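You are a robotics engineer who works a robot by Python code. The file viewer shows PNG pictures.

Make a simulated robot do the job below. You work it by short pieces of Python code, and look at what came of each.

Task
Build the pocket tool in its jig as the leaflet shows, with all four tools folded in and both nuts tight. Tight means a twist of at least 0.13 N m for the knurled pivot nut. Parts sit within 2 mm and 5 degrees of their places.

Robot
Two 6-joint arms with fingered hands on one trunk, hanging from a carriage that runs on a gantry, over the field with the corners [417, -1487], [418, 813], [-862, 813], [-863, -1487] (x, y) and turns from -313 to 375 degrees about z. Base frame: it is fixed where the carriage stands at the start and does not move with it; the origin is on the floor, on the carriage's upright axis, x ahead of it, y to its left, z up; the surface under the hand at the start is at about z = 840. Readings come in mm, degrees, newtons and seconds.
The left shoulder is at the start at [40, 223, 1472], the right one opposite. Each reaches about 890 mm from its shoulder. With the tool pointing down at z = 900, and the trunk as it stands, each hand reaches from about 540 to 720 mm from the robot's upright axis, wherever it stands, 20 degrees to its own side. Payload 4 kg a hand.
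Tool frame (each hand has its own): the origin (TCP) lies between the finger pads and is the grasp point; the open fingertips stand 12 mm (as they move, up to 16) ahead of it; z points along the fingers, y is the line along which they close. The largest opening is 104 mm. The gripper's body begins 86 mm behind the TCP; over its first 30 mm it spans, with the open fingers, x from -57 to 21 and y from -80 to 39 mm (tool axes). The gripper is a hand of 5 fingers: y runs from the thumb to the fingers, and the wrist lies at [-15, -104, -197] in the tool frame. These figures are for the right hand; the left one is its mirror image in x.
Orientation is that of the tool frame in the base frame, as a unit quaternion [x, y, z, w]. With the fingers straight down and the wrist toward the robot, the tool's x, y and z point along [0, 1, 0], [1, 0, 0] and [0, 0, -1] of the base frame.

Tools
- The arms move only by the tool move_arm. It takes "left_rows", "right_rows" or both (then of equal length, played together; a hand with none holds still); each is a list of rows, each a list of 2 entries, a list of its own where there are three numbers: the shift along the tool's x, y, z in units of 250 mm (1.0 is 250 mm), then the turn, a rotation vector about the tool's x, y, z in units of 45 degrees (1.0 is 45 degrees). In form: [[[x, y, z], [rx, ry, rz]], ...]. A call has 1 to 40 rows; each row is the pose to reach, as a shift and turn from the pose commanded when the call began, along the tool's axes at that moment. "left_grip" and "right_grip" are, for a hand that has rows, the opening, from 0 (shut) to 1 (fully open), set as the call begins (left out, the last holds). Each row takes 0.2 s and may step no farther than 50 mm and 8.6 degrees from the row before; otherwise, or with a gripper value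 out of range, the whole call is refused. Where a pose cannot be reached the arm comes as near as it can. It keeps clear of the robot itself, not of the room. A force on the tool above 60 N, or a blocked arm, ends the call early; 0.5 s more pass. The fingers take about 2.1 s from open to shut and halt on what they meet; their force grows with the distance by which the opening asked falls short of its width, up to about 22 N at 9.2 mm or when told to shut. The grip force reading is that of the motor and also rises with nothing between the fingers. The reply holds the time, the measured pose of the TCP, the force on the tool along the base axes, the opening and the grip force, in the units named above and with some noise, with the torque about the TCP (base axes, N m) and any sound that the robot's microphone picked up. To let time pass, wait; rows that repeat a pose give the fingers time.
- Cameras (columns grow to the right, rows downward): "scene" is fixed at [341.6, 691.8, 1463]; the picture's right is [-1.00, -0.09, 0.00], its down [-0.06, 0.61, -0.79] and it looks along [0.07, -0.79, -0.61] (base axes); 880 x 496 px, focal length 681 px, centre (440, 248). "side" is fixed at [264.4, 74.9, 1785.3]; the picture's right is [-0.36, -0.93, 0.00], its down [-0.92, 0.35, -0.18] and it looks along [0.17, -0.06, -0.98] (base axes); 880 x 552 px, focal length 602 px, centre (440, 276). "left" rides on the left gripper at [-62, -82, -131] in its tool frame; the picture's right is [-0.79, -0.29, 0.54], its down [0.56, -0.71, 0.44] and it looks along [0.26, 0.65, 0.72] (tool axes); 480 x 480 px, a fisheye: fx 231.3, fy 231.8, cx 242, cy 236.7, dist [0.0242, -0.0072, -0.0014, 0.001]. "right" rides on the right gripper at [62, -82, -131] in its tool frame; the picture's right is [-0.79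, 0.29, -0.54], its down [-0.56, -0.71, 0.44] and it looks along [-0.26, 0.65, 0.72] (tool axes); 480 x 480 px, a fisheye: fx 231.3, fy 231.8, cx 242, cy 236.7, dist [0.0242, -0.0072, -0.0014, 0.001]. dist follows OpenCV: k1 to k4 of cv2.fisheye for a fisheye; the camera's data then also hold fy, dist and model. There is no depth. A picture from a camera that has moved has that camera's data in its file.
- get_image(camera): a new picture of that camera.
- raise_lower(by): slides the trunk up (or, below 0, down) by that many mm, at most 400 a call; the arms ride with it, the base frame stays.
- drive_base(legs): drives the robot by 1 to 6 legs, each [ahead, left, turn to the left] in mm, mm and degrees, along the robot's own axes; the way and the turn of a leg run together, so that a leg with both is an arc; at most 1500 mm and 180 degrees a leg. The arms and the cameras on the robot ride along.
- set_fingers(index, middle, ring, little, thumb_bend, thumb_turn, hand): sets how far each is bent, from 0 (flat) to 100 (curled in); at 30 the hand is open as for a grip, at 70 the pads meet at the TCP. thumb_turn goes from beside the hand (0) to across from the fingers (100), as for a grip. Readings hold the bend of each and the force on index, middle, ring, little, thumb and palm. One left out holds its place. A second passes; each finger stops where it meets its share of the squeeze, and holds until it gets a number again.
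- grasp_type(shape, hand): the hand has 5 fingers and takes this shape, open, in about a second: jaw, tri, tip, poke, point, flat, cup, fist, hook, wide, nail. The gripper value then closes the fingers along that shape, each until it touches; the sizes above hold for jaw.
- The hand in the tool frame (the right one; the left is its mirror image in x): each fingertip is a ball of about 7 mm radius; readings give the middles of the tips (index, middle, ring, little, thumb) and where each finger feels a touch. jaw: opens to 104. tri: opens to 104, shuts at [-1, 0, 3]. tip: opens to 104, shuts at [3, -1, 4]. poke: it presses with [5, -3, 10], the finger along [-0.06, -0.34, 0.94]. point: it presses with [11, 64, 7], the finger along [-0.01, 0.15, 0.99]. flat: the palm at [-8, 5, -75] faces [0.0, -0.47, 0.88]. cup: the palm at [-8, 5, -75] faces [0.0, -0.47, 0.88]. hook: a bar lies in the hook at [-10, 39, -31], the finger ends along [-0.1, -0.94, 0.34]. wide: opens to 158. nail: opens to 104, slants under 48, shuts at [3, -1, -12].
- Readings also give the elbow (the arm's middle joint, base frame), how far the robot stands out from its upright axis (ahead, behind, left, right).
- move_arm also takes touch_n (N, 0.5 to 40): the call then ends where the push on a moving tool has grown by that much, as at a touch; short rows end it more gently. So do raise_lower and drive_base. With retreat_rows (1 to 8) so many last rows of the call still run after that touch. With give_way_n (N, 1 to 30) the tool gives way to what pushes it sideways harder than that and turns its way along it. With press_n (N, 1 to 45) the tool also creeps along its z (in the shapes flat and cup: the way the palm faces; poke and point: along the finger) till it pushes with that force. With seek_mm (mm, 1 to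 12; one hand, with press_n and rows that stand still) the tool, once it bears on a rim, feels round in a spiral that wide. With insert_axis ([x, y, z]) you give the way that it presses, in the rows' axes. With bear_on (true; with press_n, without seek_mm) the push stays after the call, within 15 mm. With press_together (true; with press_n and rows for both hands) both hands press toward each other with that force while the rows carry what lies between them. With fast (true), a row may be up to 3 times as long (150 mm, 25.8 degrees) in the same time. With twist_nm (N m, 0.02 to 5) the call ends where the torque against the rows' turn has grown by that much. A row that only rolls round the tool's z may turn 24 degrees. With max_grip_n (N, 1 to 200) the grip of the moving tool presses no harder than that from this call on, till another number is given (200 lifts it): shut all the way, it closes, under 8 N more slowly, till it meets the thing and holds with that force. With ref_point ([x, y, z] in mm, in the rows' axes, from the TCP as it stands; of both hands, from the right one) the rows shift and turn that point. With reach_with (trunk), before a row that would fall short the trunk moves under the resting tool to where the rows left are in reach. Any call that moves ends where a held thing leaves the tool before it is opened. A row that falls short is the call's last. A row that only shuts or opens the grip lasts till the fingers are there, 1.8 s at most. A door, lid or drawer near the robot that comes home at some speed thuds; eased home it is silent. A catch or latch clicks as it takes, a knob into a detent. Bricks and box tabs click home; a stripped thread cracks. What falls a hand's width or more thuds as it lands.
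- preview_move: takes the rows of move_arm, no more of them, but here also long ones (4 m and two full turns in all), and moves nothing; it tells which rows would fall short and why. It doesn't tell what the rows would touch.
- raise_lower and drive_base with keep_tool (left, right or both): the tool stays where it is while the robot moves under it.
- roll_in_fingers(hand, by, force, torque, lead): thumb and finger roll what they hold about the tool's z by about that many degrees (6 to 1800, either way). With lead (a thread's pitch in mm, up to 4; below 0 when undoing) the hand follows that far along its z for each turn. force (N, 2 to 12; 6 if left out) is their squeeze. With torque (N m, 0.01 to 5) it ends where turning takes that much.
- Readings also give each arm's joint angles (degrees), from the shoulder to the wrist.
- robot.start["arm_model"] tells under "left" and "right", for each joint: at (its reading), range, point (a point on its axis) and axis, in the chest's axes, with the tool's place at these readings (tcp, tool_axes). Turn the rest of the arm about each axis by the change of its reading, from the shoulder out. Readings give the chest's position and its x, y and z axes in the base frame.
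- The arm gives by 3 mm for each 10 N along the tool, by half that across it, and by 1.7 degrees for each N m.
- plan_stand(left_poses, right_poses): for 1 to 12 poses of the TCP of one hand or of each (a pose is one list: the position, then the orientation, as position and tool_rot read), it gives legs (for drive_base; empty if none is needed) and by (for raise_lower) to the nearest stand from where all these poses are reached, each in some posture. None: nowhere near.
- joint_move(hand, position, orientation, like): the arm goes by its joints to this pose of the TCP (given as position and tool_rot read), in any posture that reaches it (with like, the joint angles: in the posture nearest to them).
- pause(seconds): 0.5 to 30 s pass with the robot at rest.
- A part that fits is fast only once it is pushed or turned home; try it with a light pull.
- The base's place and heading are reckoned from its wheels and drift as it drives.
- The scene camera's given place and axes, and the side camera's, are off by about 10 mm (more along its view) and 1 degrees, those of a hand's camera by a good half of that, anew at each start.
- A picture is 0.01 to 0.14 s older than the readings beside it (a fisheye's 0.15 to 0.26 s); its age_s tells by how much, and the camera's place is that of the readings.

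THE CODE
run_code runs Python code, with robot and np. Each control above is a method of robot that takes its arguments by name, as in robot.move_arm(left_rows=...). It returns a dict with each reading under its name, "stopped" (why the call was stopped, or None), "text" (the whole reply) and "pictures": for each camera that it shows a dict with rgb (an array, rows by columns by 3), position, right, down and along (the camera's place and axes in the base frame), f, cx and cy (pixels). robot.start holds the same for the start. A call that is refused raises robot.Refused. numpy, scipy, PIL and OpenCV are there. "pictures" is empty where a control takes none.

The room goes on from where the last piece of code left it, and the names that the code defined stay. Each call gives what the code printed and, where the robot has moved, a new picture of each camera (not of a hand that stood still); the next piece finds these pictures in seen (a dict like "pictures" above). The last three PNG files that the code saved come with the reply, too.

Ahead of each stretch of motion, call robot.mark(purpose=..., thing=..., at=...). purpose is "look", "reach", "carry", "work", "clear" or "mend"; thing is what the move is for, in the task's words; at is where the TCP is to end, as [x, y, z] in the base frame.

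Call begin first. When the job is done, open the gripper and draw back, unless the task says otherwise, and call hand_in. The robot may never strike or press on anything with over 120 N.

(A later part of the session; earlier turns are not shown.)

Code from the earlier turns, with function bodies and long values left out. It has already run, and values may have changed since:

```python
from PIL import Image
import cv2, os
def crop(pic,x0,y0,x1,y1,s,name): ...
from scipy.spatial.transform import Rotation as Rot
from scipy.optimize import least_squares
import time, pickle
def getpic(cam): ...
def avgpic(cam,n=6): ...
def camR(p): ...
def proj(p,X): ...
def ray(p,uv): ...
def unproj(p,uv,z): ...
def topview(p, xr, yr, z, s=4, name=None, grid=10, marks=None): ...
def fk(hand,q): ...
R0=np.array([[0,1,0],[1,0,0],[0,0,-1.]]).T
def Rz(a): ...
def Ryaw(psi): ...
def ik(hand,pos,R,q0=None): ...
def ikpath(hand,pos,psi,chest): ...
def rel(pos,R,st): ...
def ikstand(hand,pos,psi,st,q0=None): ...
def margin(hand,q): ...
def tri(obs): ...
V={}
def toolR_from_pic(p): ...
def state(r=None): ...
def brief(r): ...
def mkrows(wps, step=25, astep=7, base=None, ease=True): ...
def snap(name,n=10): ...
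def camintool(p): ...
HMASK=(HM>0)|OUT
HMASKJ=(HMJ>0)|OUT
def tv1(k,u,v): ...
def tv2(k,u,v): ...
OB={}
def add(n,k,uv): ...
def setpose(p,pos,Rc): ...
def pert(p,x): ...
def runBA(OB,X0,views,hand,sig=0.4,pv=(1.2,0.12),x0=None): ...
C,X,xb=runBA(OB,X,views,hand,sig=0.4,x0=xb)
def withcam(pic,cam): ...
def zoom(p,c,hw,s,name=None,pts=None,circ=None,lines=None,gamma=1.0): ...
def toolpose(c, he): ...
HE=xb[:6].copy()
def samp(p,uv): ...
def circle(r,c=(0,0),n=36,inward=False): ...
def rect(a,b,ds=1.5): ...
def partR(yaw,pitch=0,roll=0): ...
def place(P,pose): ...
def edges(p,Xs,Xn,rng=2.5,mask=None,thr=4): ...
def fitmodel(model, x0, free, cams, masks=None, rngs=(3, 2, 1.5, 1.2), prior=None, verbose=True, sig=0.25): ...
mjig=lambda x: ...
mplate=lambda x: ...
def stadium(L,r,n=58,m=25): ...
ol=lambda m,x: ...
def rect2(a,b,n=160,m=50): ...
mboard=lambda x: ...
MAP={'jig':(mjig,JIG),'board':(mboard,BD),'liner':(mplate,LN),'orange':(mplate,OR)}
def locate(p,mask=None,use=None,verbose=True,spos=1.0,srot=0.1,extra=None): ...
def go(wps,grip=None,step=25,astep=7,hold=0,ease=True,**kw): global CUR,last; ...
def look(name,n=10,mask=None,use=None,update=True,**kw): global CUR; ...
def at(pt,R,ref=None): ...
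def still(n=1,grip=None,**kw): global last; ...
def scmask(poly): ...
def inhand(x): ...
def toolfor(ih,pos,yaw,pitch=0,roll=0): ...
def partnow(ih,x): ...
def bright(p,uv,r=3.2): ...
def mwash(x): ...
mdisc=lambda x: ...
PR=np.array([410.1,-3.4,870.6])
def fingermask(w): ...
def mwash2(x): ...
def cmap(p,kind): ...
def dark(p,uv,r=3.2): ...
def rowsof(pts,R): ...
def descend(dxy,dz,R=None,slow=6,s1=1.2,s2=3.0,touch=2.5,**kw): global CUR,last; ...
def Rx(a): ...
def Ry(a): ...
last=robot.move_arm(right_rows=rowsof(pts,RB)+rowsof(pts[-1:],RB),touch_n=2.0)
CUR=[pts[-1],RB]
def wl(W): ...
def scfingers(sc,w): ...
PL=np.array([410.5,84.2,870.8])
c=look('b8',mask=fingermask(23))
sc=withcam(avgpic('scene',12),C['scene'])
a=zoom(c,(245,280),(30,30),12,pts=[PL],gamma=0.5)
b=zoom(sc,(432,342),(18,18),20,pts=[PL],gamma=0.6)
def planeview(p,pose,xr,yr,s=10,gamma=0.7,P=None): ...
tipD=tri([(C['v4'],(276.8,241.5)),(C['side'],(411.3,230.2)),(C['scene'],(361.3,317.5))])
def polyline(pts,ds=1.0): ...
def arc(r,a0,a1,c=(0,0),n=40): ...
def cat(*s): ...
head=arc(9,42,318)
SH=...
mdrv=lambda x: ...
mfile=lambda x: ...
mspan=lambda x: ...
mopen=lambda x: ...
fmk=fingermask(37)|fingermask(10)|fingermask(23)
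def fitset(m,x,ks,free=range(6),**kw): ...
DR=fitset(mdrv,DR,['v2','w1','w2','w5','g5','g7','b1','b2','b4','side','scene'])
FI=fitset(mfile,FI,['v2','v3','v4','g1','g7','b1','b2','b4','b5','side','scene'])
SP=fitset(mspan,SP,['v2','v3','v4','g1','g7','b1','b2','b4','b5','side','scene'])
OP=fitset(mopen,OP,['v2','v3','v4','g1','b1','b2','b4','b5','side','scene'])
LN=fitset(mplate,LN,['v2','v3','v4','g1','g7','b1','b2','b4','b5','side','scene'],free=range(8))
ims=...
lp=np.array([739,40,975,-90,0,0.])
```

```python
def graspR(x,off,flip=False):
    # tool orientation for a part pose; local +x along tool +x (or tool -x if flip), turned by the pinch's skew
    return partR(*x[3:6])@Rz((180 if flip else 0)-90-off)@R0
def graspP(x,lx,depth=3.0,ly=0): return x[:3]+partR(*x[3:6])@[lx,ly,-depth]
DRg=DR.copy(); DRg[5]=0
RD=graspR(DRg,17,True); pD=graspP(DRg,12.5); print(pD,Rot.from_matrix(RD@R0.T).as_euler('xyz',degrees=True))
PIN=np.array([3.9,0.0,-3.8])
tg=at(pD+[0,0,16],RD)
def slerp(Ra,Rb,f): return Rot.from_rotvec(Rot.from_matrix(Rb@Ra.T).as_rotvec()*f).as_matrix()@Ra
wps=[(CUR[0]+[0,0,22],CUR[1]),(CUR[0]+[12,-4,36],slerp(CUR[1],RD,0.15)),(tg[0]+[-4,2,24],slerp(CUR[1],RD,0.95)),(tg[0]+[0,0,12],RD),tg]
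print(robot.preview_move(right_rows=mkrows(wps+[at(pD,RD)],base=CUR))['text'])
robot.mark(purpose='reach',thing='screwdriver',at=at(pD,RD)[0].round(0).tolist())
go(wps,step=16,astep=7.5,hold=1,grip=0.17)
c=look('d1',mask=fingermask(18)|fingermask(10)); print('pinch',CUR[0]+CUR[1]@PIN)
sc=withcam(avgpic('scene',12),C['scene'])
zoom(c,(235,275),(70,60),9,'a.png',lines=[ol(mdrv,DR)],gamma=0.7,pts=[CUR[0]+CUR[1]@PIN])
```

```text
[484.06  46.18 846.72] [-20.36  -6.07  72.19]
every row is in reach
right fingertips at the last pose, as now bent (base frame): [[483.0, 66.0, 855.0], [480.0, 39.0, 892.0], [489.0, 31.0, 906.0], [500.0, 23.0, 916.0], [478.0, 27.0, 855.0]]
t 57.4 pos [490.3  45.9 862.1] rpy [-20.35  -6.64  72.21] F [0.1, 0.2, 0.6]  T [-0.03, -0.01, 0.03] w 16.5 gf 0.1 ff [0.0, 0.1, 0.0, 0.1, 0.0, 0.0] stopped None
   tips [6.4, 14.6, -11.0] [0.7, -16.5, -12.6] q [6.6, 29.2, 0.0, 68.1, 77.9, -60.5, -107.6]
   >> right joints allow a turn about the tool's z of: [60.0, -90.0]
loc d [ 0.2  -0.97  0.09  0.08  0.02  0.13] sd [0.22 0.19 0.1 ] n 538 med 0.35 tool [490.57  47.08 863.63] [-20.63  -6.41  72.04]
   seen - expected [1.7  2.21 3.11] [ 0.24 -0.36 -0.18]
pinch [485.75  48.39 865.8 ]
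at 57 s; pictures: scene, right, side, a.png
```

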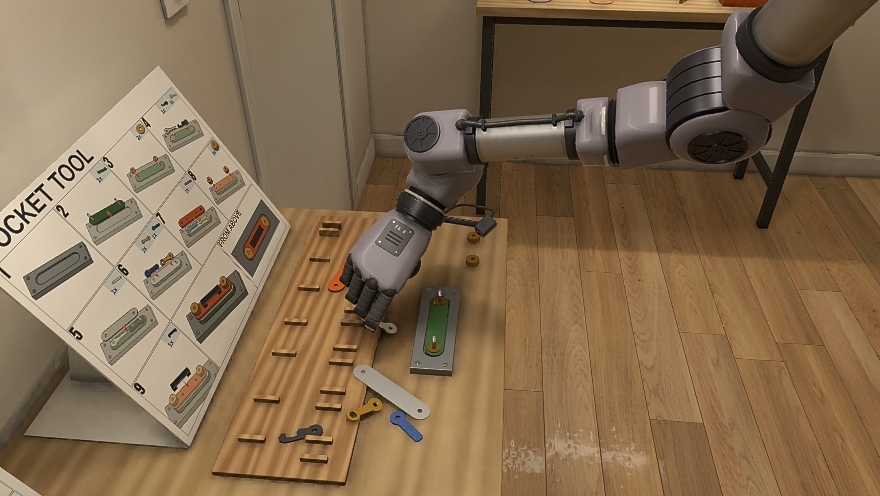

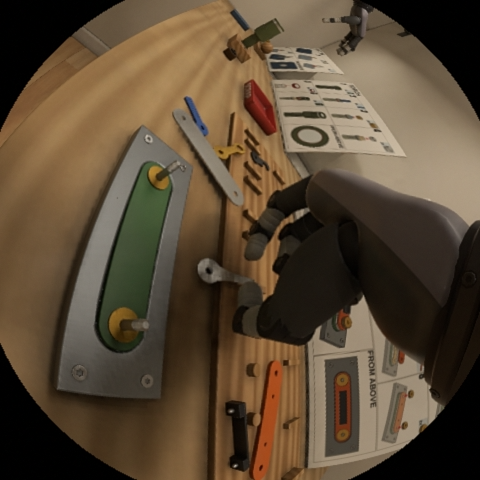

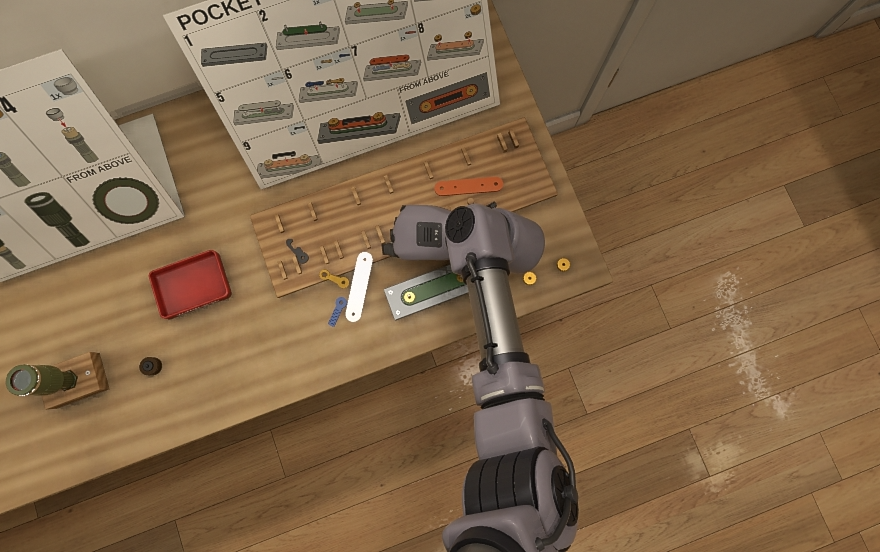

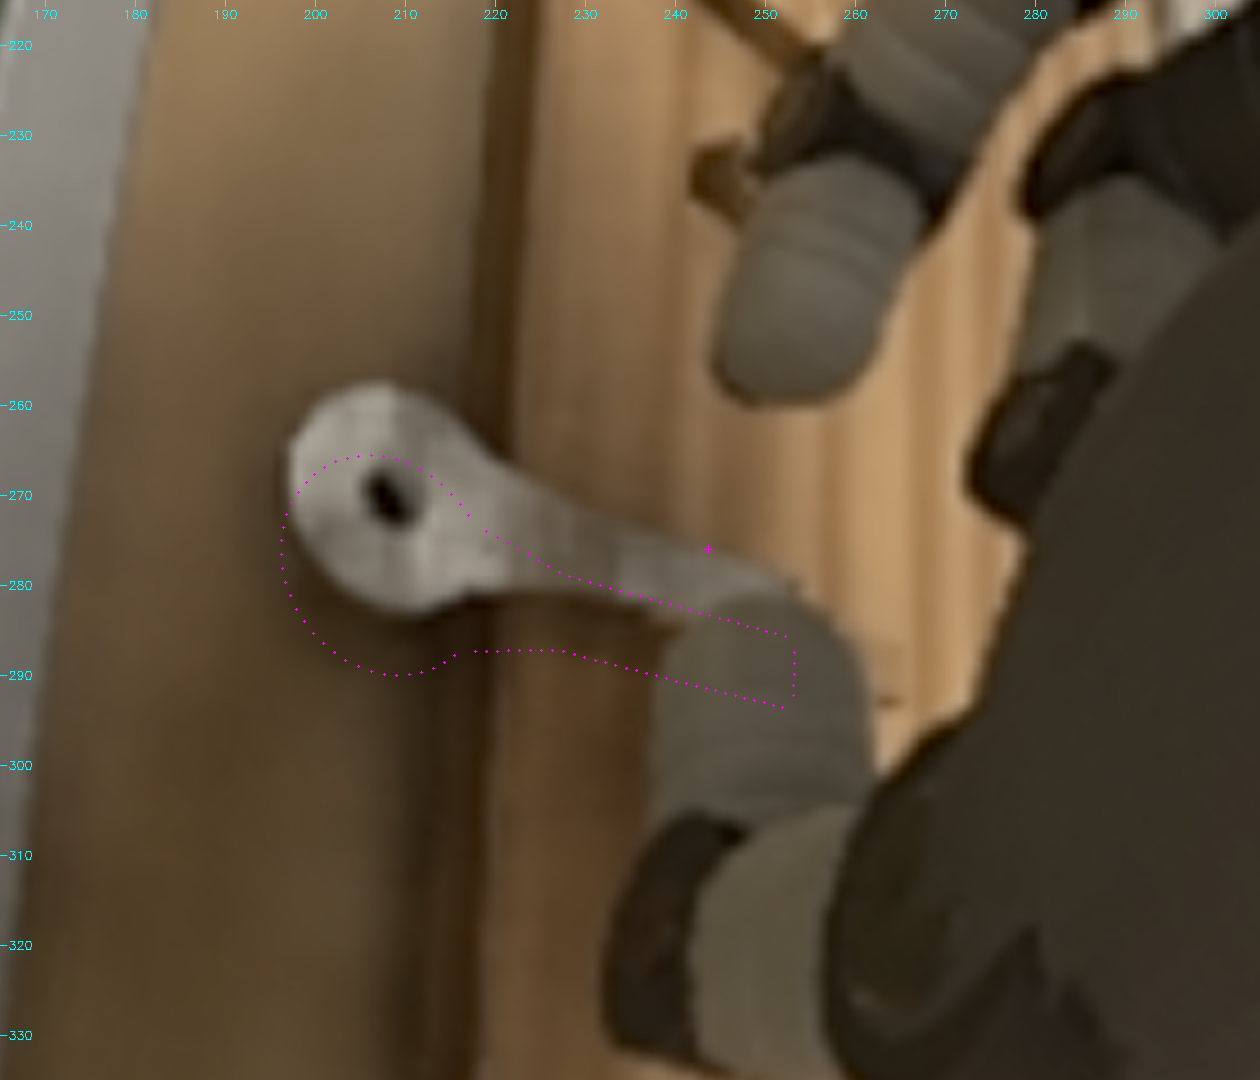

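```python
MAP.update({'driver':(mdrv,DR),'file':(mfile,FI),'spanner':(mspan,SP)})
from scipy.ndimage import gaussian_filter
def coarse(c0,Xs,Xo,mask,rng=9):
    f=c0['f32']; gx=np.stack([gaussian_filter(f[...,k],1.0,order=(0,1)) for k in range(3)],-1); gy=np.stack([gaussian_filter(f[...,k],1.0,order=(1,0)) for k in range(3)],-1)
    u=proj(c0,Xs); n=proj(c0,Xo)-u; n/=np.linalg.norm(n,axis=1,keepdims=True)
    ok=(u.min(1)>12)&(u.max(1)<467); ok[ok]&=~mask[u[ok,1].astype(int),u[ok,0].astype(int)]; Xs=Xs[ok]; n=n[ok]
    best=(-1,None)
    for dz in np.arange(-4,4.1,1.3):
      for dx in np.arange(-rng,rng+.1,1.0):
        for dy in np.arange(-rng,rng+.1,1.0):
            u=np.clip(np.round(proj(c0,Xs-[dx,dy,dz])).astype(int),0,479)
            s=np.sqrt(np.linalg.norm(gx[u[:,1],u[:,0]]*n[:,:1]+gy[u[:,1],u[:,0]]*n[:,1:],axis=1)).mean()
            if s>best[0]: best=(s,np.array([dx,dy,dz]))
    return best[1]
OFFC=np.zeros(3); OFFW=np.zeros(3)
def locate(p,mask=None,use=None,verbose=True,spos=2.0,srot=0.12,search=True):
    mask=HMASK if mask is None else mask
    c0=pert(p,HE); c0['position']=c0['position']+OFFC@camR(c0)+OFFW; x=np.zeros(6); Xs=[];Xo=[];Xt=[]; wt=[]
    for k,(m,y) in MAP.items():
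        if use and k not in use: continue
        P,N=m(y); Xs.append(place(P,y)); Xo.append(place(P+0.1*N,y)); Xt.append(place(P+0.1*np.c_[-N[:,1],N[:,0]],y)); wt.append(np.full(len(P),0.5 if k=='board' else 1.0))
    Xs,Xo,Xt,wt=map(np.concatenate,(Xs,Xo,Xt,wt))
    if search: x[:3]=camR(c0)@coarse(c0,Xs,Xo,mask,7 if search is True else search)
    for rng in (2,1.5,1.2):
        e=edges(pert(c0,x),Xs,{'out':Xo,'tan':Xt},rng,mask)
        res=lambda z:((proj(pert(c0,z),Xs)-e[0])*e[1]).sum(1)[e[2]]
        def f(z):
            q=res(z)/0.25; q=np.sign(q)*np.sqrt(2*np.log1p(q**2/2))*0.4*wt[e[2]]
            return np.r_[q,z[:3]/spos,z[3:]/srot]
        s=least_squares(f,x); x=s.x
    c=pert(c0,x)
    if verbose:
        tp,tR=toolpose(c,HE); print('loc d',x,'sd',np.sqrt(np.diag(np.linalg.inv(s.jac.T@s.jac)))[:3],'n',e[2].sum(),'med %.2f'%np.median(np.abs(res(x))),'tool',tp,Rot.from_matrix(tR@R0.T).as_euler('xyz',degrees=True))
    return c
c=locate(V['d1'],fmk); C['d1']=c; CUR=list(toolpose(c,HE)); print('pinch',CUR[0]+CUR[1]@PIN)
allL=[ol(m,y) for m,y in MAP.values()]
zoom(c,(170,265),(130,150),4.5,'a.png',lines=allL,gamma=0.7,pts=[CUR[0]+CUR[1]@PIN,PL,PR]+[X[k] for k in('sFL','sNL','sFR','sNR')])
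```

```text
loc d [-1.43  3.92 -1.84  0.19 -0.24  0.21] sd [0.22 0.16 0.09] n 982 med 0.29 tool [490.93  41.59 862.48] [-20.89  -6.5   71.94]
pinch [486.11  42.91 864.63]
at 57 s; pictures: a.png
```

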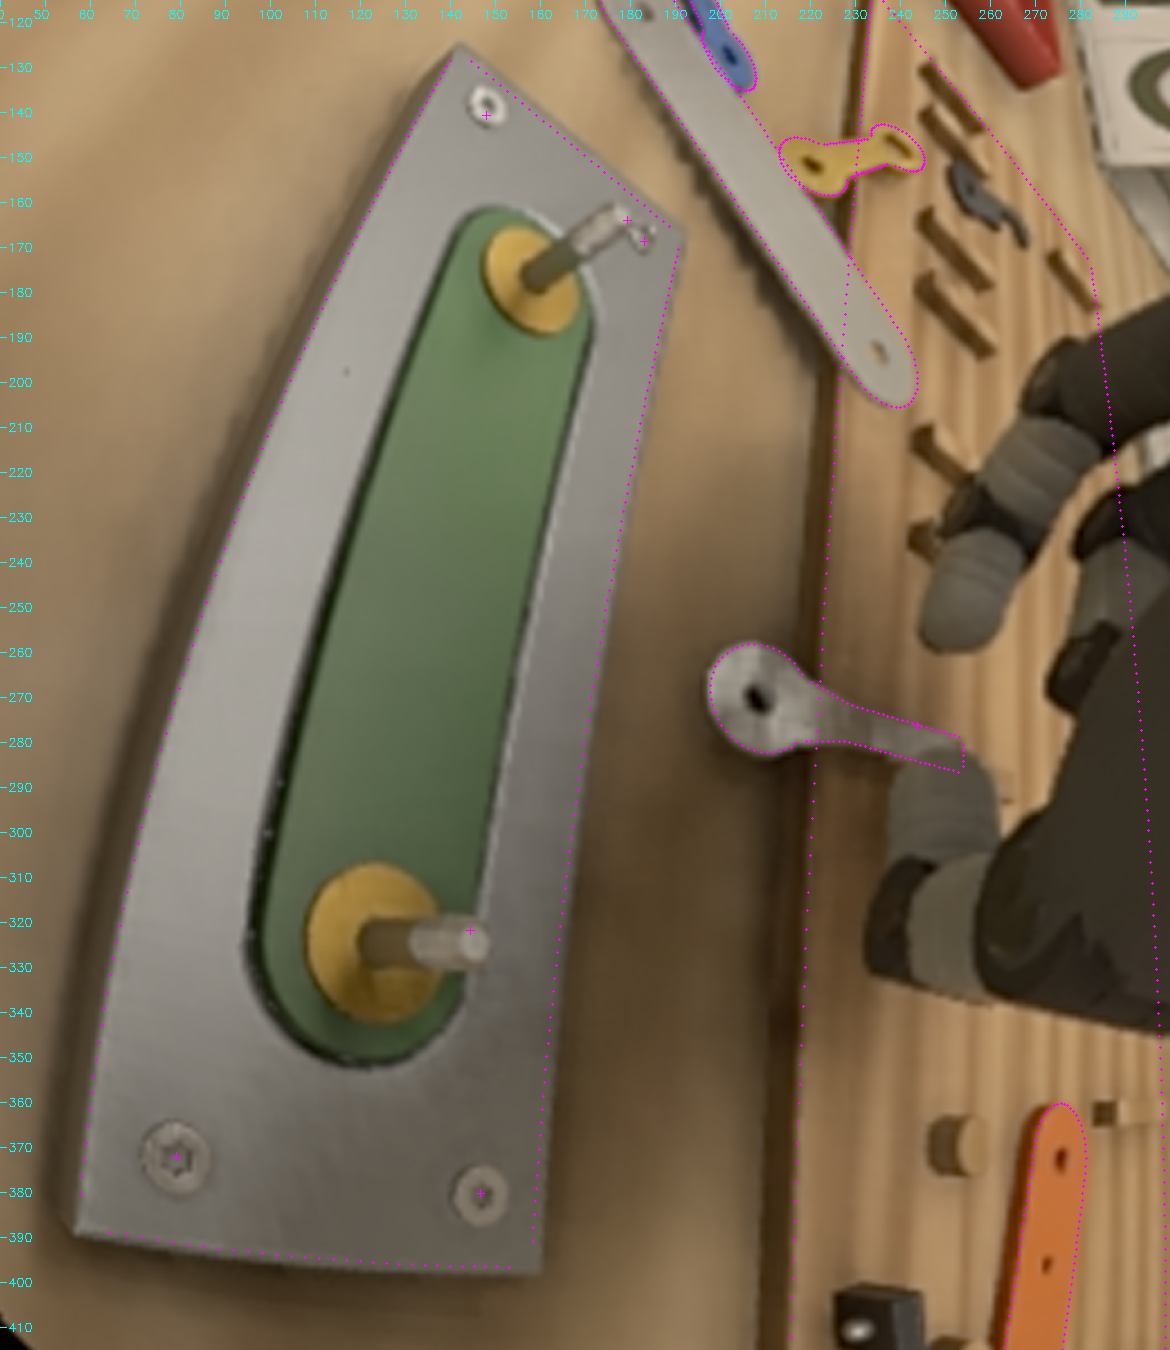

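```python
def ortho(p,pose,xr,yr,mask):
    xx,yy=np.meshgrid(np.arange(xr[0],xr[1]),np.arange(yr[0],yr[1])); Xw=place(np.c_[xx.ravel(),yy.ravel()].astype(float),pose)
    uv=proj(p,Xw).reshape(xx.shape+(2,)).astype(np.float32)
    g=cv2.remap(p['f32'].mean(2).astype(np.float32),uv[...,0],uv[...,1],cv2.INTER_CUBIC)
    m=cv2.remap((~mask).astype(np.uint8),uv[...,0],uv[...,1],cv2.INTER_NEAREST,borderValue=0)
    return g,m
XR,YR=(-206,206),(-146,146)
hm_all=cv2.dilate((fmk|HMASK).astype(np.uint8),np.ones((5,5)))>0
mk=lambda k:(np.zeros(V[k]['rgb'].shape[:2],bool) if k in('side','scene') else HMASKJ if k in('v0','v1') else hm_all)
acc=0;wt=0
for k in ['w5','g5','b5','w1','v4']:
    g,m=ortho(C[k],lp,XR,YR,mk(k)); g=np.log(np.maximum(g,5)); acc=acc+g*m; wt=wt+m
REF=(acc/np.maximum(wt,1)).astype(np.float32); RM=cv2.erode((wt>=3).astype(np.uint8),np.ones((31,31)),borderValue=0)
FP=cv2.goodFeaturesToTrack(cv2.GaussianBlur(REF,(0,0),1.5),70,0.02,20,mask=RM,blockSize=15).reshape(-1,2).astype(int); print(len(FP))
FP=FP[(FP[:,0]>23)&(FP[:,0]<REF.shape[1]-24)&(FP[:,1]>23)&(FP[:,1]<REF.shape[0]-24)]
def leafobs(c,mask):
    g,m=ortho(c,lp,XR,YR,mask); g=cv2.GaussianBlur(np.log(np.maximum(g,5)),(0,0),1.2); R_=cv2.GaussianBlur(REF,(0,0),1.0); out={}
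    for i,(u,v) in enumerate(FP):
        if not m[v-17:v+18,u-17:u+18].all(): continue
        r=cv2.matchTemplate(g[v-22:v+23,u-22:u+23],R_[v-14:v+15,u-14:u+15],cv2.TM_CCOEFF_NORMED); _,mx,_,(a,b)=cv2.minMaxLoc(r)
        if mx<0.88 or a in(0,16) or b in(0,16): continue
        gx=(r[b,a+1]-r[b,a-1])/2; gy=(r[b+1,a]-r[b-1,a])/2; Hh=np.array([[r[b,a+1]-2*r[b,a]+r[b,a-1],(r[b+1,a+1]-r[b+1,a-1]-r[b-1,a+1]+r[b-1,a-1])/4],[0,r[b+1,a]-2*r[b,a]+r[b-1,a]]]); Hh[1,0]=Hh[0,1]
        d=-np.linalg.solve(Hh,[gx,gy])
        if np.abs(d).max()>1: continue
        out['L%d'%i]=proj(c,place(np.array([[XR[0]+u+a-8+d[0],YR[0]+v+b-8+d[1]]]),lp))[0]
    return out
for i,(u,v) in enumerate(FP): X['L%d'%i]=place(np.array([[XR[0]+u,YR[0]+v]],float),lp)[0]
HV=['v1','v2','v3','v4','g1','g5','g7','w1','w2','w3','w5','w7','b1','b2','b4','b5','b8','d1']
for k in HV+['v0']:
    o=leafobs(C[k],mk(k)); print(k,len(o),'%.2f'%np.median([np.linalg.norm(proj(C[k],X[n])-uv) for n,uv in o.items()] or [0]),end='; ')
    for n,uv in o.items(): add(n,k,uv)
for n,uv in dict(sNL=(148.2,138.5),sFL=(182.7,167.3),sNR=(79,372.3),sFR=(146.7,380.7)).items(): add(n,'d1',uv)
ims=[zoom(c,OB[n]['d1'],(12,12),14,gamma=0.7) for n in('sNL','sFL','sNR','sFR')]; Image.fromarray(np.hstack(ims)).save('a.png')
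```

```text
56
v1 2 0.92; v2 1 0.96; v3 19 0.07; v4 31 0.37; g1 47 0.22; g5 49 0.10; g7 49 0.13; w1 39 0.20; w2 30 0.13; w3 27 0.16; w5 47 0.33; w7 42 0.36; b1 30 0.72; b2 30 0.73; b4 31 1.15; b5 50 0.52; b8 47 0.09; d1 5 0.41; v0 41 1.52;
at 57 s; pictures: a.png
```

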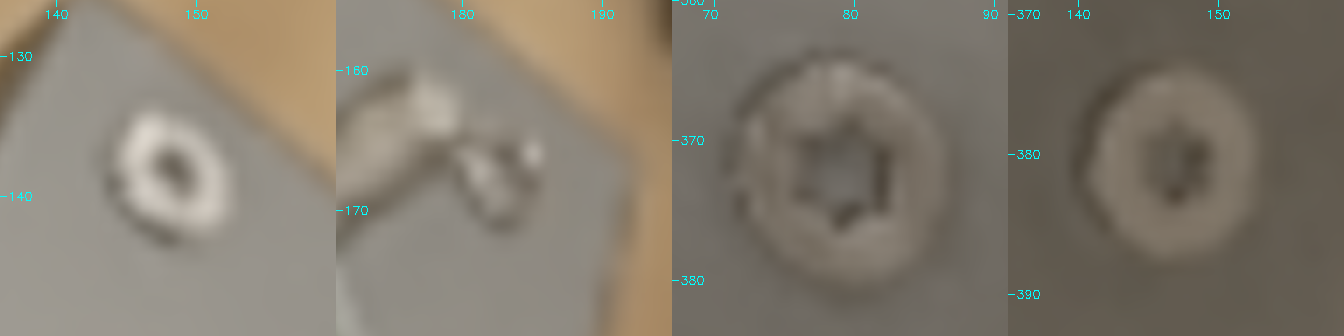

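```python
from scipy.optimize._numdiff import approx_derivative,group_columns
import scipy.sparse as sp
OB['sNL']['d1']=np.array([148.3,138.3]); OB['sNR']['d1']=np.array([79.3,371.8]); OB['sFR']['d1']=np.array([147,380.5]); OB['sFL']['d1']=np.array([182.5,167.3])
OB['LTL'].pop('v1',None); OB['LBR'].pop('v1',None)
FREE={'jig':[0,1,2,3,4,5,6,7],'board':[0,1,2,3,4,5,6,7],'liner':[0,1,2,3,4,5,6,7],'orange':[0,1,2,3,4,5,6,7],'driver':[0,1,2,3,4,5],'file':[0,1,2,3,4,5],'spanner':[0,1,2,3,4,5]}
def jointBA(views,hand,MAP,OB,X,C,he0,outer=2):
    MAP={k:(m,y.copy()) for k,(m,y) in MAP.items()}; C=dict(C); X=dict(X); he=he0.copy()
    names=[n for n in OB if sum(k in views for k in OB[n])>=3]
    for o_ in range(outer):
        E={}
        for k in views:
            for n,(m,y) in MAP.items():
                P,N=m(y); e=edges(C[k],place(P,y),{'out':place(P+.1*N,y),'tan':place(P+.1*np.c_[-N[:,1],N[:,0]],y)},2.2 if o_==0 else 1.3,mk(k) if k not in('side','scene') else None)
                ii=np.where(e[2])[0][::2]
                if len(ii)>5: E[k,n]=(ii,e[0][ii],e[1][ii])
        off={}; p=6
        for k in views: off[k]=p; p+=6
        for n in MAP: off['o'+n]=p; p+=len(FREE[n])
        p0=p; npar=p+3*len(names)
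        oi={k:np.array([j for j,n in enumerate(names) if k in OB[n]],int) for k in views}; ou={k:np.array([OB[names[j]][k] for j in oi[k]]).reshape(-1,2) for k in views}
        def unpack(x):
            Cs={k:pert(C[k],x[off[k]:off[k]+6]) for k in views}; M={}
            for n,(m,y) in MAP.items(): z=y.copy(); z[FREE[n]]+=x[off['o'+n]:off['o'+n]+len(FREE[n])]; M[n]=(m,z)
            return he+x[:6],Cs,M,x[p0:].reshape(-1,3)
        rob=lambda q:np.sign(q)*np.sqrt(2*np.log1p(q**2/2))
        def f(x,blocks=None):
            h,Cs,M,Xp=unpack(x); out=[]
            def put(v,cols):
                out.append(v)
                if blocks is not None: blocks.append((len(v),cols))
            put(h/[4,4,4,.7,.7,.7],range(6)); O={n:place(m(y)[0],y) for n,(m,y) in M.items()}
            for n in('jig','board','orange','file'): put(M[n][1][4:6]/(0.08 if n in('jig','board') else 0.4),range(off['o'+n],off['o'+n]+len(FREE[n])))
            for k in views:
                vc=list(range(off[k],off[k]+6))
                if k in hand:
                    c0=pert(V[k],h); put(np.r_[(Cs[k]['position']-c0['position'])/0.8,np.degrees(Rot.from_matrix(camR(Cs[k])@camR(c0).T).as_rotvec())/0.08],vc+list(range(6)))
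                if len(oi[k]):
                    e=rob((proj(Cs[k],Xp[oi[k]])-ou[k])/0.25)
                    if blocks is None: out.append(e.ravel())
                    else:
                        for j,q in zip(oi[k],e): put(q,vc+[p0+3*j,p0+3*j+1,p0+3*j+2])
                for n in M:
                    if (k,n) in E:
                        ii,u,nn=E[k,n]; put(rob(((proj(Cs[k],O[n][ii])-u)*nn).sum(1)/0.25)*(0.3 if n=='board' else 0.5),vc+list(range(off['o'+n],off['o'+n]+len(FREE[n]))))
            return np.concatenate(out)
        x=np.r_[np.zeros(p0),np.array([X[n] for n in names]).ravel()]; bl=[]; r=f(x,bl); rr=[];cc_=[]; r0=0
        for n_,cols in bl:
            cols=list(cols); rr.append(np.repeat(np.arange(r0,r0+n_),len(cols))); cc_.append(np.tile(cols,n_)); r0+=n_
        J=sp.csr_matrix((np.ones(sum(map(len,rr))),(np.concatenate(rr),np.concatenate(cc_))),shape=(r0,npar)); grp=group_columns(J); lam=1e-5
        for it in range(10):
            Jm=approx_derivative(f,x,method='2-point',abs_step=1e-5,f0=r,sparsity=(J,grp)).tocsr(); H=(Jm.T@Jm).toarray(); g=Jm.T@r
            for tr in range(8):
                dx=-np.linalg.solve(H+lam*np.diag(np.diag(H))+1e-6*np.eye(npar),g); r2=f(x+dx)
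                if r2@r2<r@r: lam/=5; break
                lam*=10
            gain=r@r-r2@r2
            if gain>0: x=x+dx; r=r2
            if gain<0.5: break
        he,Cs,MAP,Xp=unpack(x); C.update(Cs); X.update(dict(zip(names,Xp))); print('cost',r@r,len(r),'he',he,'+-',np.sqrt(np.diag(np.linalg.inv(H+1e-6*np.eye(npar)))[:6]))
    return he,C,MAP,X
t0=time.time()
he2,C2,MAP2,X2=jointBA(HV+['v0','side','scene'],HV,MAP,OB,X,C,HE); print(time.time()-t0,'old he',HE)
for n in MAP2: print(n,MAP2[n][1],'was',MAP[n][1][:6])
for k in HV:
    c0=pert(V[k],he2); print(k,C2[k]['position']-c0['position'],np.degrees(Rot.from_matrix(camR(C2[k])@camR(c0).T).as_rotvec()),'moved',C2[k]['position']-C[k]['position'])
for n in ['sNL','sFL','sNR','sFR','wA','n1','n2']: print(n,X2[n])
```

```text
cost 2180.992157604118 10047 he [-3.71  0.81 -3.54  0.86 -0.33  0.41] +- [0.94 0.61 1.22 0.06 0.05 0.07]
cost 1500.9126993847087 9889 he [-3.5   0.6  -3.51  0.97 -0.29  0.4 ] +- [0.94 0.61 1.22 0.06 0.05 0.07]
44.37141704559326 old he [-1.99  0.93 -1.82  0.62 -0.42  0.17]
jig [408.06  41.87 850.32  90.06  -0.08  -0.08 155.55  51.28] was [410.39  40.04 848.46  90.07   0.     0.  ]
board [551.75  42.29 846.42  90.13   0.     0.09 479.89 139.64] was [555.98  40.65 845.53  90.07   0.     0.  ]
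liner [452.15 155.13 846.32 -31.81   4.8    3.39  87.9   12.17] was [454.57 153.53 845.71 -31.86   5.18   4.14]
orange [545.24 -66.69 851.32  74.27   0.05  -0.2   88.14  11.96] was [547.76 -68.5  850.41  74.12  -0.08   0.81]
driver [468.92  48.39 845.85  -1.78  20.95   0.81] was [471.33  46.6  844.99  -1.9   21.21   0.93]
file [438.92 190.42 842.51 136.98  -0.14   0.28] was [441.39 188.89 841.87 136.86  -0.54   0.23]
spanner [467.32 176.32 845.68  47.98  14.28 -15.53] was [469.8  174.74 845.09  48.14  15.   -16.38]
v1 [0.01 0.38 0.3 ] [-0.01  0.06  0.03] moved [-0.77  2.1   0.71]
v2 [ 0.91 -0.13  0.48] [-0.02  0.05 -0.01] moved [-0.91  2.13  1.01]
v3 [0.8  1.42 0.35] [ 0.02 -0.   -0.07] moved [-0.87  2.16  0.86]
v4 [0.05 0.76 0.56] [ 0.07 -0.13 -0.16] moved [-1.26  2.67  1.17]
g1 [-0.48 -0.22  0.09] [-0.02 -0.07 -0.03] moved [-1.23  2.45  0.89]
g5 [ 0.   -0.03 -0.24] [-0.03 -0.06  0.02] moved [-1.17  2.4   1.19]
g7 [-0.22  0.2  -0.3 ] [-0.02 -0.   -0.08] moved [-1.2   2.26  1.08]
w1 [-1.52  2.06  0.33] [0.04 0.04 0.03] moved [-1.04  2.71  2.18]
w2 [-0.32 -0.4  -0.34] [-0.05  0.06  0.07] moved [-1.3   2.41  2.17]
w3 [-0.14 -0.59 -0.34] [-0.02  0.04  0.14] moved [-1.32  2.48  2.35]
w5 [ 0.12 -0.76 -0.85] [-0.03 -0.06  0.08] moved [-1.15  2.8   1.84]
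w7 [ 0.03 -0.92 -0.35] [-0.06 -0.09  0.05] moved [-1.35  2.91  1.7 ]
b1 [ 0.95  0.3  -0.39] [0.07 0.09 0.01] moved [-1.09  1.75  0.42]
b2 [0.89 0.32 1.03] [ 0.04 -0.    0.02] moved [-1.39  1.89  0.52]
b4 [-0.25  0.15 -0.27] [ 0.   -0.02  0.12] moved [-1.4   2.57  0.72]
b5 [-0.87 -1.09  0.07] [ 0.06  0.19 -0.24] moved [-0.87  1.37  1.21]
b8 [ 0.04 -0.57 -0.48] [-0.08 -0.04  0.09] moved [-1.19  2.04  0.95]
d1 [-0.01 -0.87  0.35] [ 0.03 -0.06 -0.05] moved [-1.78  2.82  1.43]
sNL [391.38 110.97 851.13]
sFL [424.96 111.77 850.59]
sNR [391.23 -26.84 851.03]
sFR [425.69 -27.   850.68]
wA [427.69 -61.3  840.54]
n1 [ 369.28 -102.19  851.36]
n2 [ 370.96 -160.77  851.4 ]
at 57 s; pictures: none, as the robot has not moved
```

```python
def convert(v):
    cam=C['w3']; a,Ra=toolpose(cam,HE); b,Rb=toolpose(cam,he2); return Rb.T@(a+Ra@np.array(v)-b)
PIN=convert(PIN); print('PIN',PIN,'tips',convert([8.31,27.85,-11.89]),convert([0.13,-23.9,-12.73]))
HE=he2; C=C2; MAP=MAP2; X=X2
JIG,LN,OR,DR,FI,SP=[MAP[k][1] for k in('jig','liner','orange','driver','file','spanner')]
y=MAP['board'][1].copy(); y[0]+=1.9; y[7]=143.5
BD=fitmodel(mboard,y,[0,1,2,3,6,7],[C[k] for k in('v2','v3','b1','b2','b4','side','scene')],[hm_all]*5+[None,None],rngs=(1.2,1.2)); MAP['board']=(mboard,BD)
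for k in ['w3','w7']:
    a,Ra=toolpose(C[k],HE); print(k,'pin z',(a+Ra@PIN))
GS=fitmodel(mplate,[407.9,42,852,90,0,0,88,12.05],[0,1,2,3],[C[k] for k in('w1','w2','w5','d1')],[hm_all]*4,rngs=(1.5,1.2))
c=C['d1']; CUR=list(toolpose(c,HE)); print('pinch',CUR[0]+CUR[1]@PIN)
uL=bright(c,(177.3,163.2),2.5); uL8=bright(C['b8'],(251,274.2),3); print(tri([(c,uL),(C['b8'],uL8)]))
print('L',tri([(C['w1'],(33.39,204.84)),(C['g7'],(199.05,233.77))]))
for z in(872,872.5): print('R',unproj(c,np.array([145.5,324.8]),z),'L',unproj(c,uL,z),unproj(C['b8'],uL8,z))
zoom(c,(170,265),(130,150),4.5,'a.png',lines=[ol(m,y) for m,y in MAP.values()]+[ol(mplate,GS)],gamma=0.7,pts=[CUR[0]+CUR[1]@PIN]+[X[k] for k in('sFL','sNL','sFR','sNR')])
```

```text
PIN [ 5.39 -2.19 -3.91] tips [  9.83  25.72 -11.79] [  1.63 -26.02 -13.02]
fit [553.43  42.33 846.16  90.11   0.     0.09 479.65 143.01] sd [0.04 0.06 0.07 0.01 0.13 0.06] [(273, 0.24), (218, 0.44), (134, 0.22), (123, 0.25), (126, 0.15), (393, 0.14), (332, 0.26)]
w3 pin z [427.62 -62.03 839.22]
w7 pin z [409.55  -2.85 852.13]
fit [407.44  41.84 853.65  90.22   0.     0.    88.    12.05] sd [0.04 0.05 0.09 0.03] [(161, 0.46), (160, 0.42), (139, 0.23), (159, 0.24)]
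pinch [483.99  45.2  865.23]
[407.1   85.77 872.39]
L [408.09  86.77 872.15]
R [408.48  -2.14 872.  ] L [407.2  86.2 872. ] [407.41  85.59 872.  ]
R [408.18  -2.21 872.5 ] L [406.9   85.59 872.5 ] [407.17  85.77 872.5 ]
at 57 s; pictures: a.png
```

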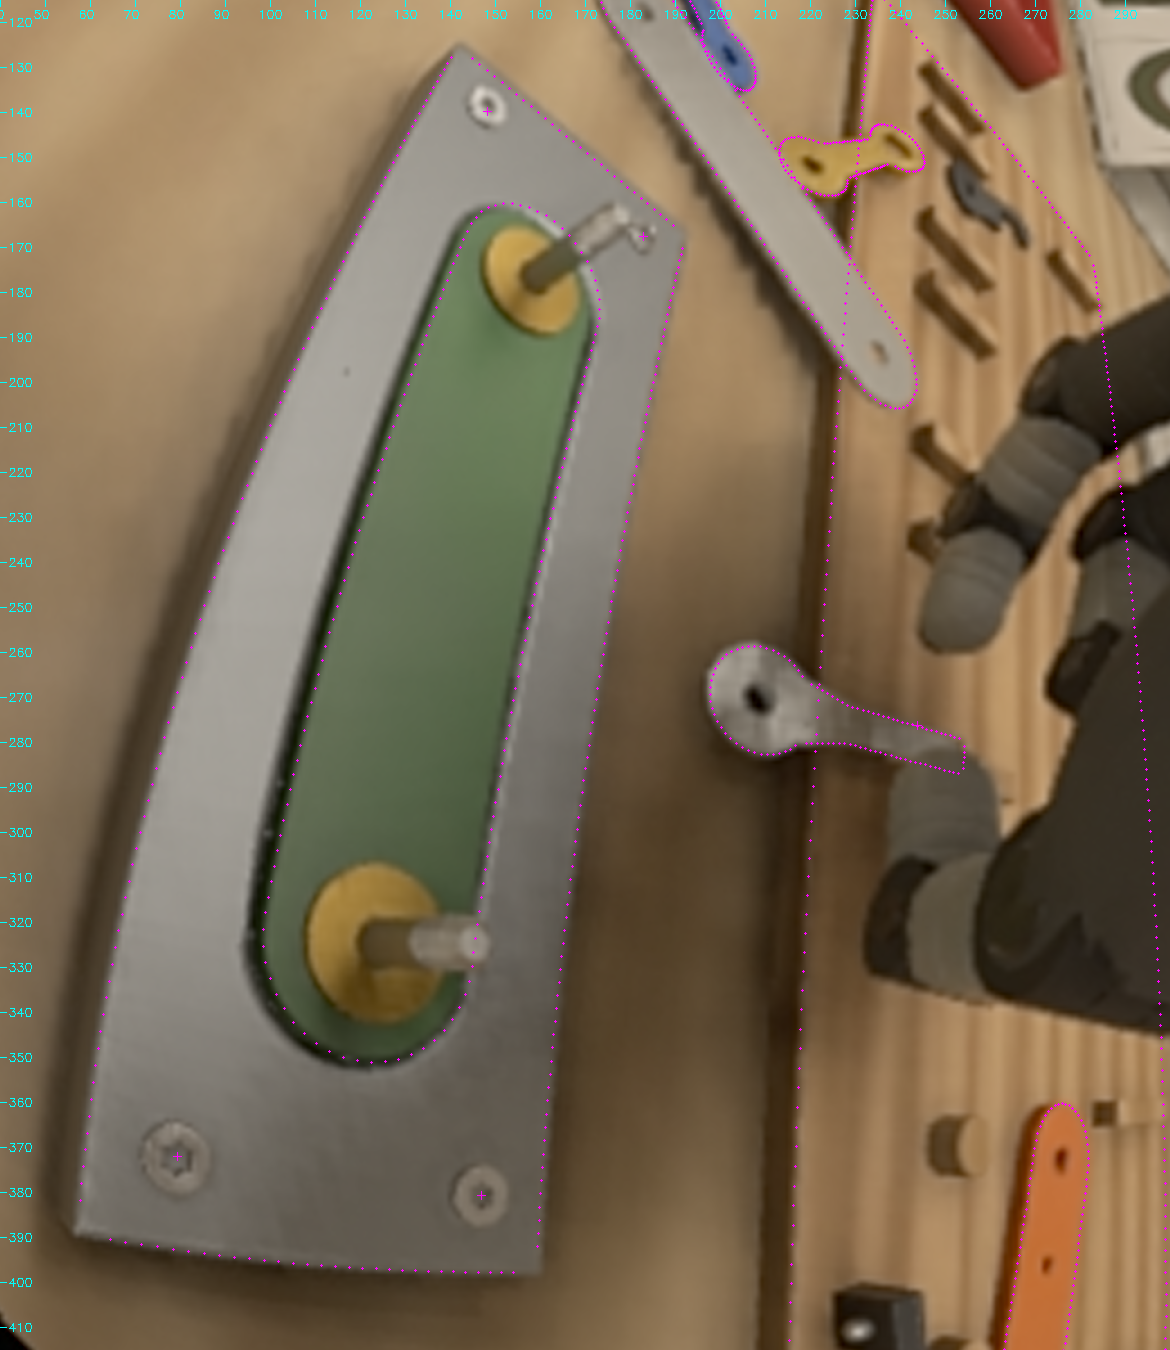

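```python
PL=np.array([407.2,85.8,872.3]); PR=np.array([408.3,-2.2,872.3])
DRg=DR.copy(); DRg[5]=0
RD=graspR(DRg,17,True); pD=graspP(DRg,12.5,2.8); tg=at(pD,RD); d=tg[0]-CUR[0]; print(pD,d)
def lower(tg,zs=(0.25,0.5,0.7,0.82,0.9,0.96,1.0),touch=2.0,short=0.0,**kw):
    global last,CUR
    d=tg[0]+[0,0,short]-CUR[0]
    pts=[CUR[0]+[d[0]*min(1,f*2.5),d[1]*min(1,f*2.5),d[2]*f] for f in zs]
    rows=rowsof(pts,tg[1]); last=robot.move_arm(right_rows=rows+rows[-1:],touch_n=touch,**kw); brief(last); print('   touch',last.get('right_touch')); CUR=[pts[-1],tg[1]]
lower(tg,short=0.5)
c=look('d2',mask=fmk,search=3); print('pinch',CUR[0]+CUR[1]@PIN,'in part',partR(*DRg[3:6]).T@(CUR[0]+CUR[1]@PIN-DRg[:3]))
zoom(c,(240,275),(50,45),12,'a.png',lines=[ol(mdrv,DR)],gamma=0.7,pts=[CUR[0]+CUR[1]@PIN])
```

```text
[481.58  48.   847.7 ] [ -2.42   2.83 -17.61]
t 59.3 pos [486.9  49.  846. ] rpy [-19.96  -6.    72.09] F [0.0, -0.7, -0.2]  T [0.0, 0.0, -0.02] w 18.2 gf 0.1 ff [0.2, 0.0, 0.0, 0.1, 0.1, 0.1] stopped stopped in row 7 (right hand): the force on the tool changed by as much as was asked; the commanded pose now lies on the row's line, as far along as the tool got
   tips [7.6, 15.0, -12.0] [1.0, -17.5, -13.1] q [7.7, 27.7, 0.0, 64.5, 76.8, -60.0, -110.0]
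   >> right joints allow a turn about the tool's z of: [60.0, -80.0]
   >> stopped in row 7 (right hand): the force on the tool changed by as much as was asked; the commanded pose now lies on the row's line, as far along as the tool got
   touch None
loc d [-0.17  0.59 -0.14 -0.13 -0.25 -0.08] sd [0.15 0.13 0.05] n 968 med 0.24 tool [487.89  47.71 845.41] [-20.21  -6.07  71.96]
   seen - expected [-0.51 -0.6  -1.21] [ 0.03 -0.12 -0.34]
pinch [481.06  47.44 846.97] in part [11.77 -0.57 -3.3 ]
at 59 s; pictures: scene, right, side, a.png
```

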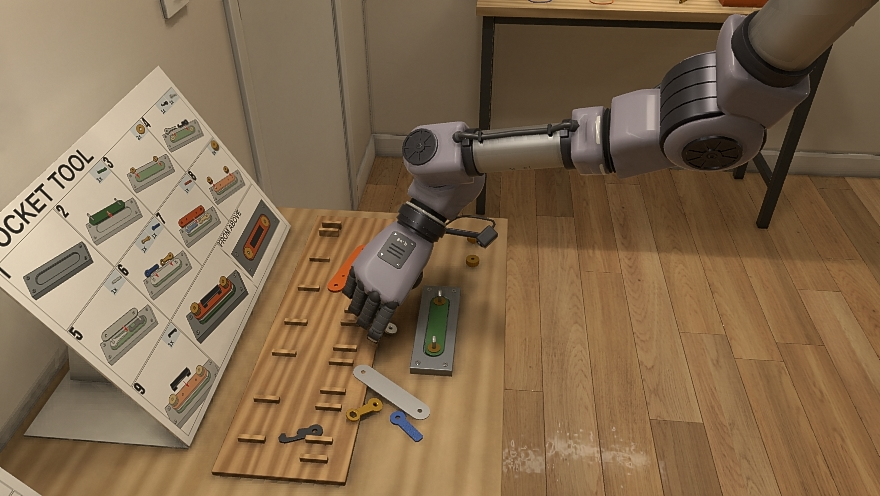

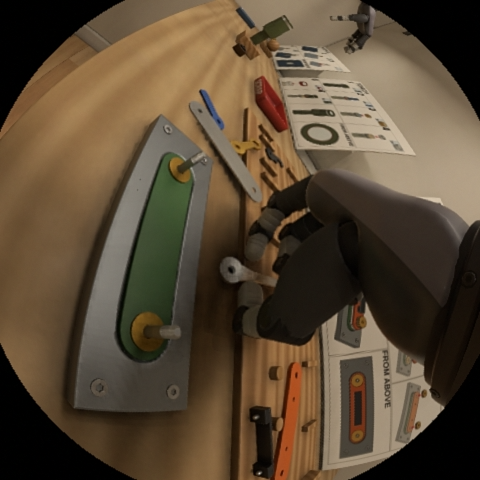

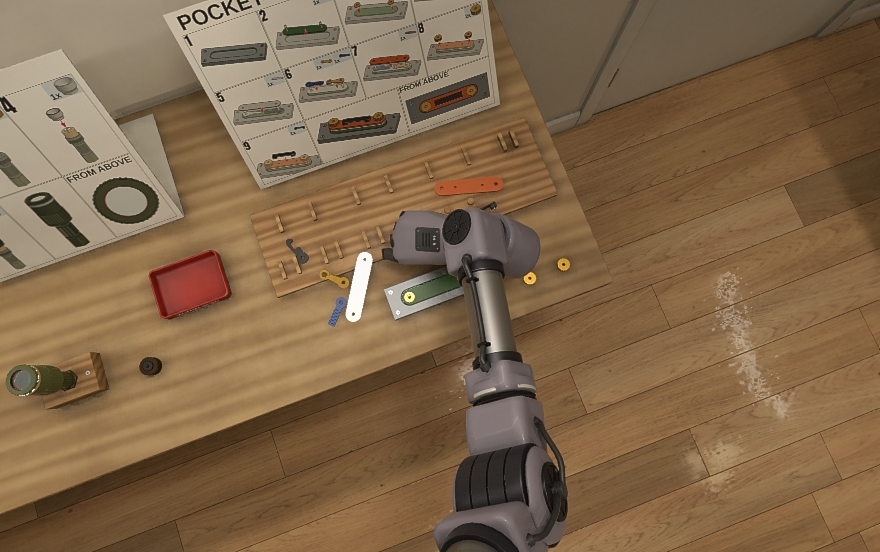

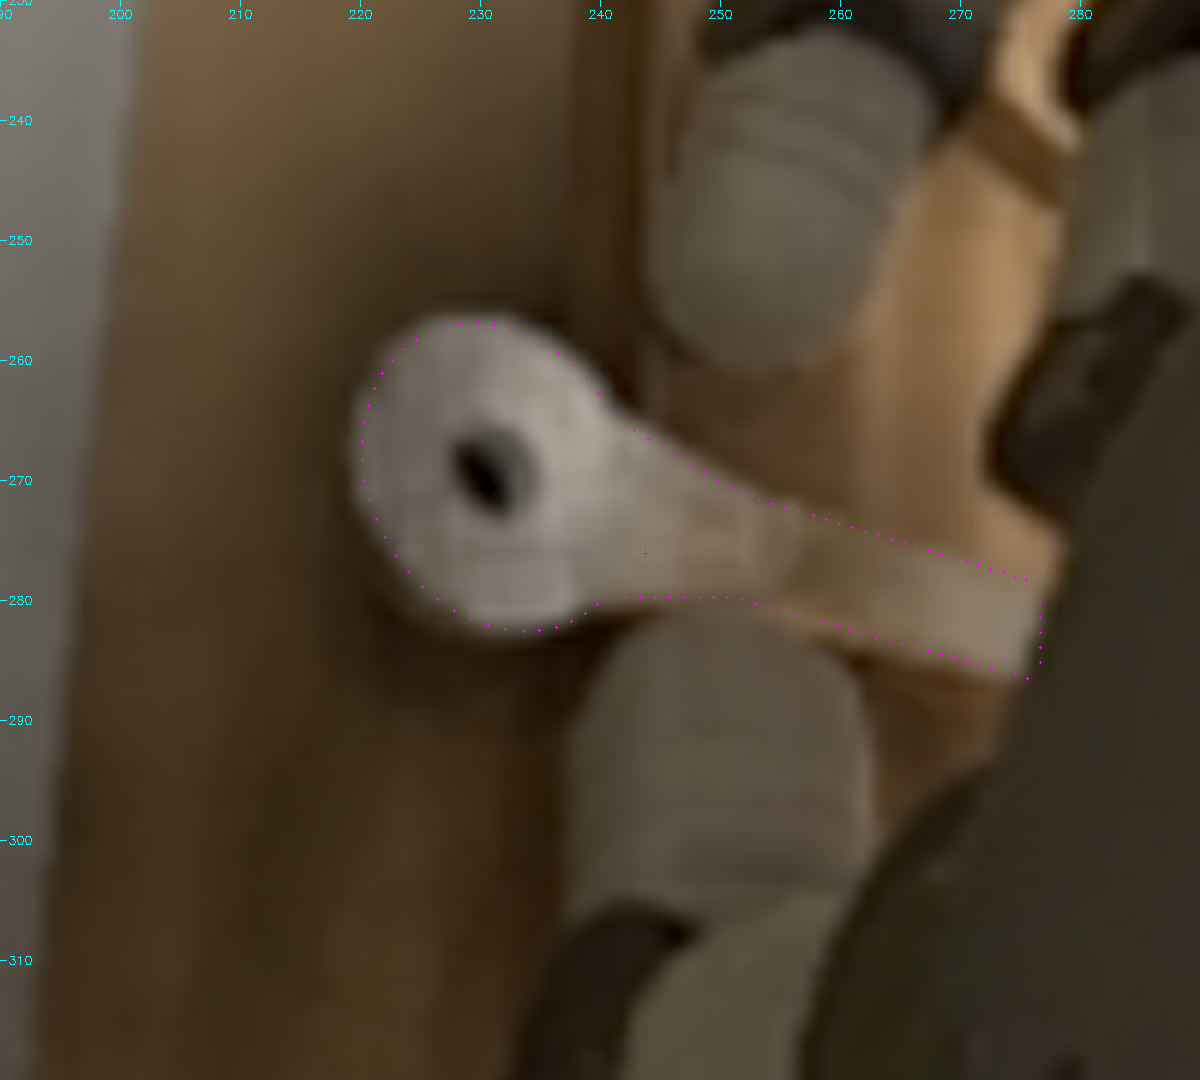

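```python
still(3,grip=0.0,max_grip_n=6)
MAP.pop('driver')
c=look('d3',mask=fmk|fingermask(3),search=3)
zoom(c,(240,275),(50,45),12,'a.png',lines=[ol(mdrv,DR)],gamma=0.7,pts=[CUR[0]+CUR[1]@PIN])
```

```text
t 61.2 pos [486.6  48.8 846. ] rpy [-19.96  -6.    72.09] F [0.6, 0.1, 0.6] [-0.24, -0.08, 0.27] T [0.01, 0.01, -0.02] w 5.8 gf 6.2 ff [4.3, 0.0, 0.1, 0.0, 4.4, 0.0] stopped None
   tips [7.5, 7.9, -12.1] [1.0, -12.2, -12.7] q [7.6, 27.8, 0.0, 64.6, 76.9, -59.9, -110.0]
   >> right joints allow a turn about the tool's z of: [60.0, -80.0]
   touch [[7.0, 2.8, -6.1], None, None, None, [4.7, -7.2, -5.5]]
loc d [-0.11  0.57 -0.22 -0.13 -0.18 -0.08] sd [0.16 0.14 0.05] n 899 med 0.20 tool [487.48  47.47 845.37] [-20.18  -6.02  71.97]
   seen - expected [-0.4  -0.24 -0.03] [-0.03  0.04  0.02]
at 61 s; pictures: scene, right, side, a.png
```

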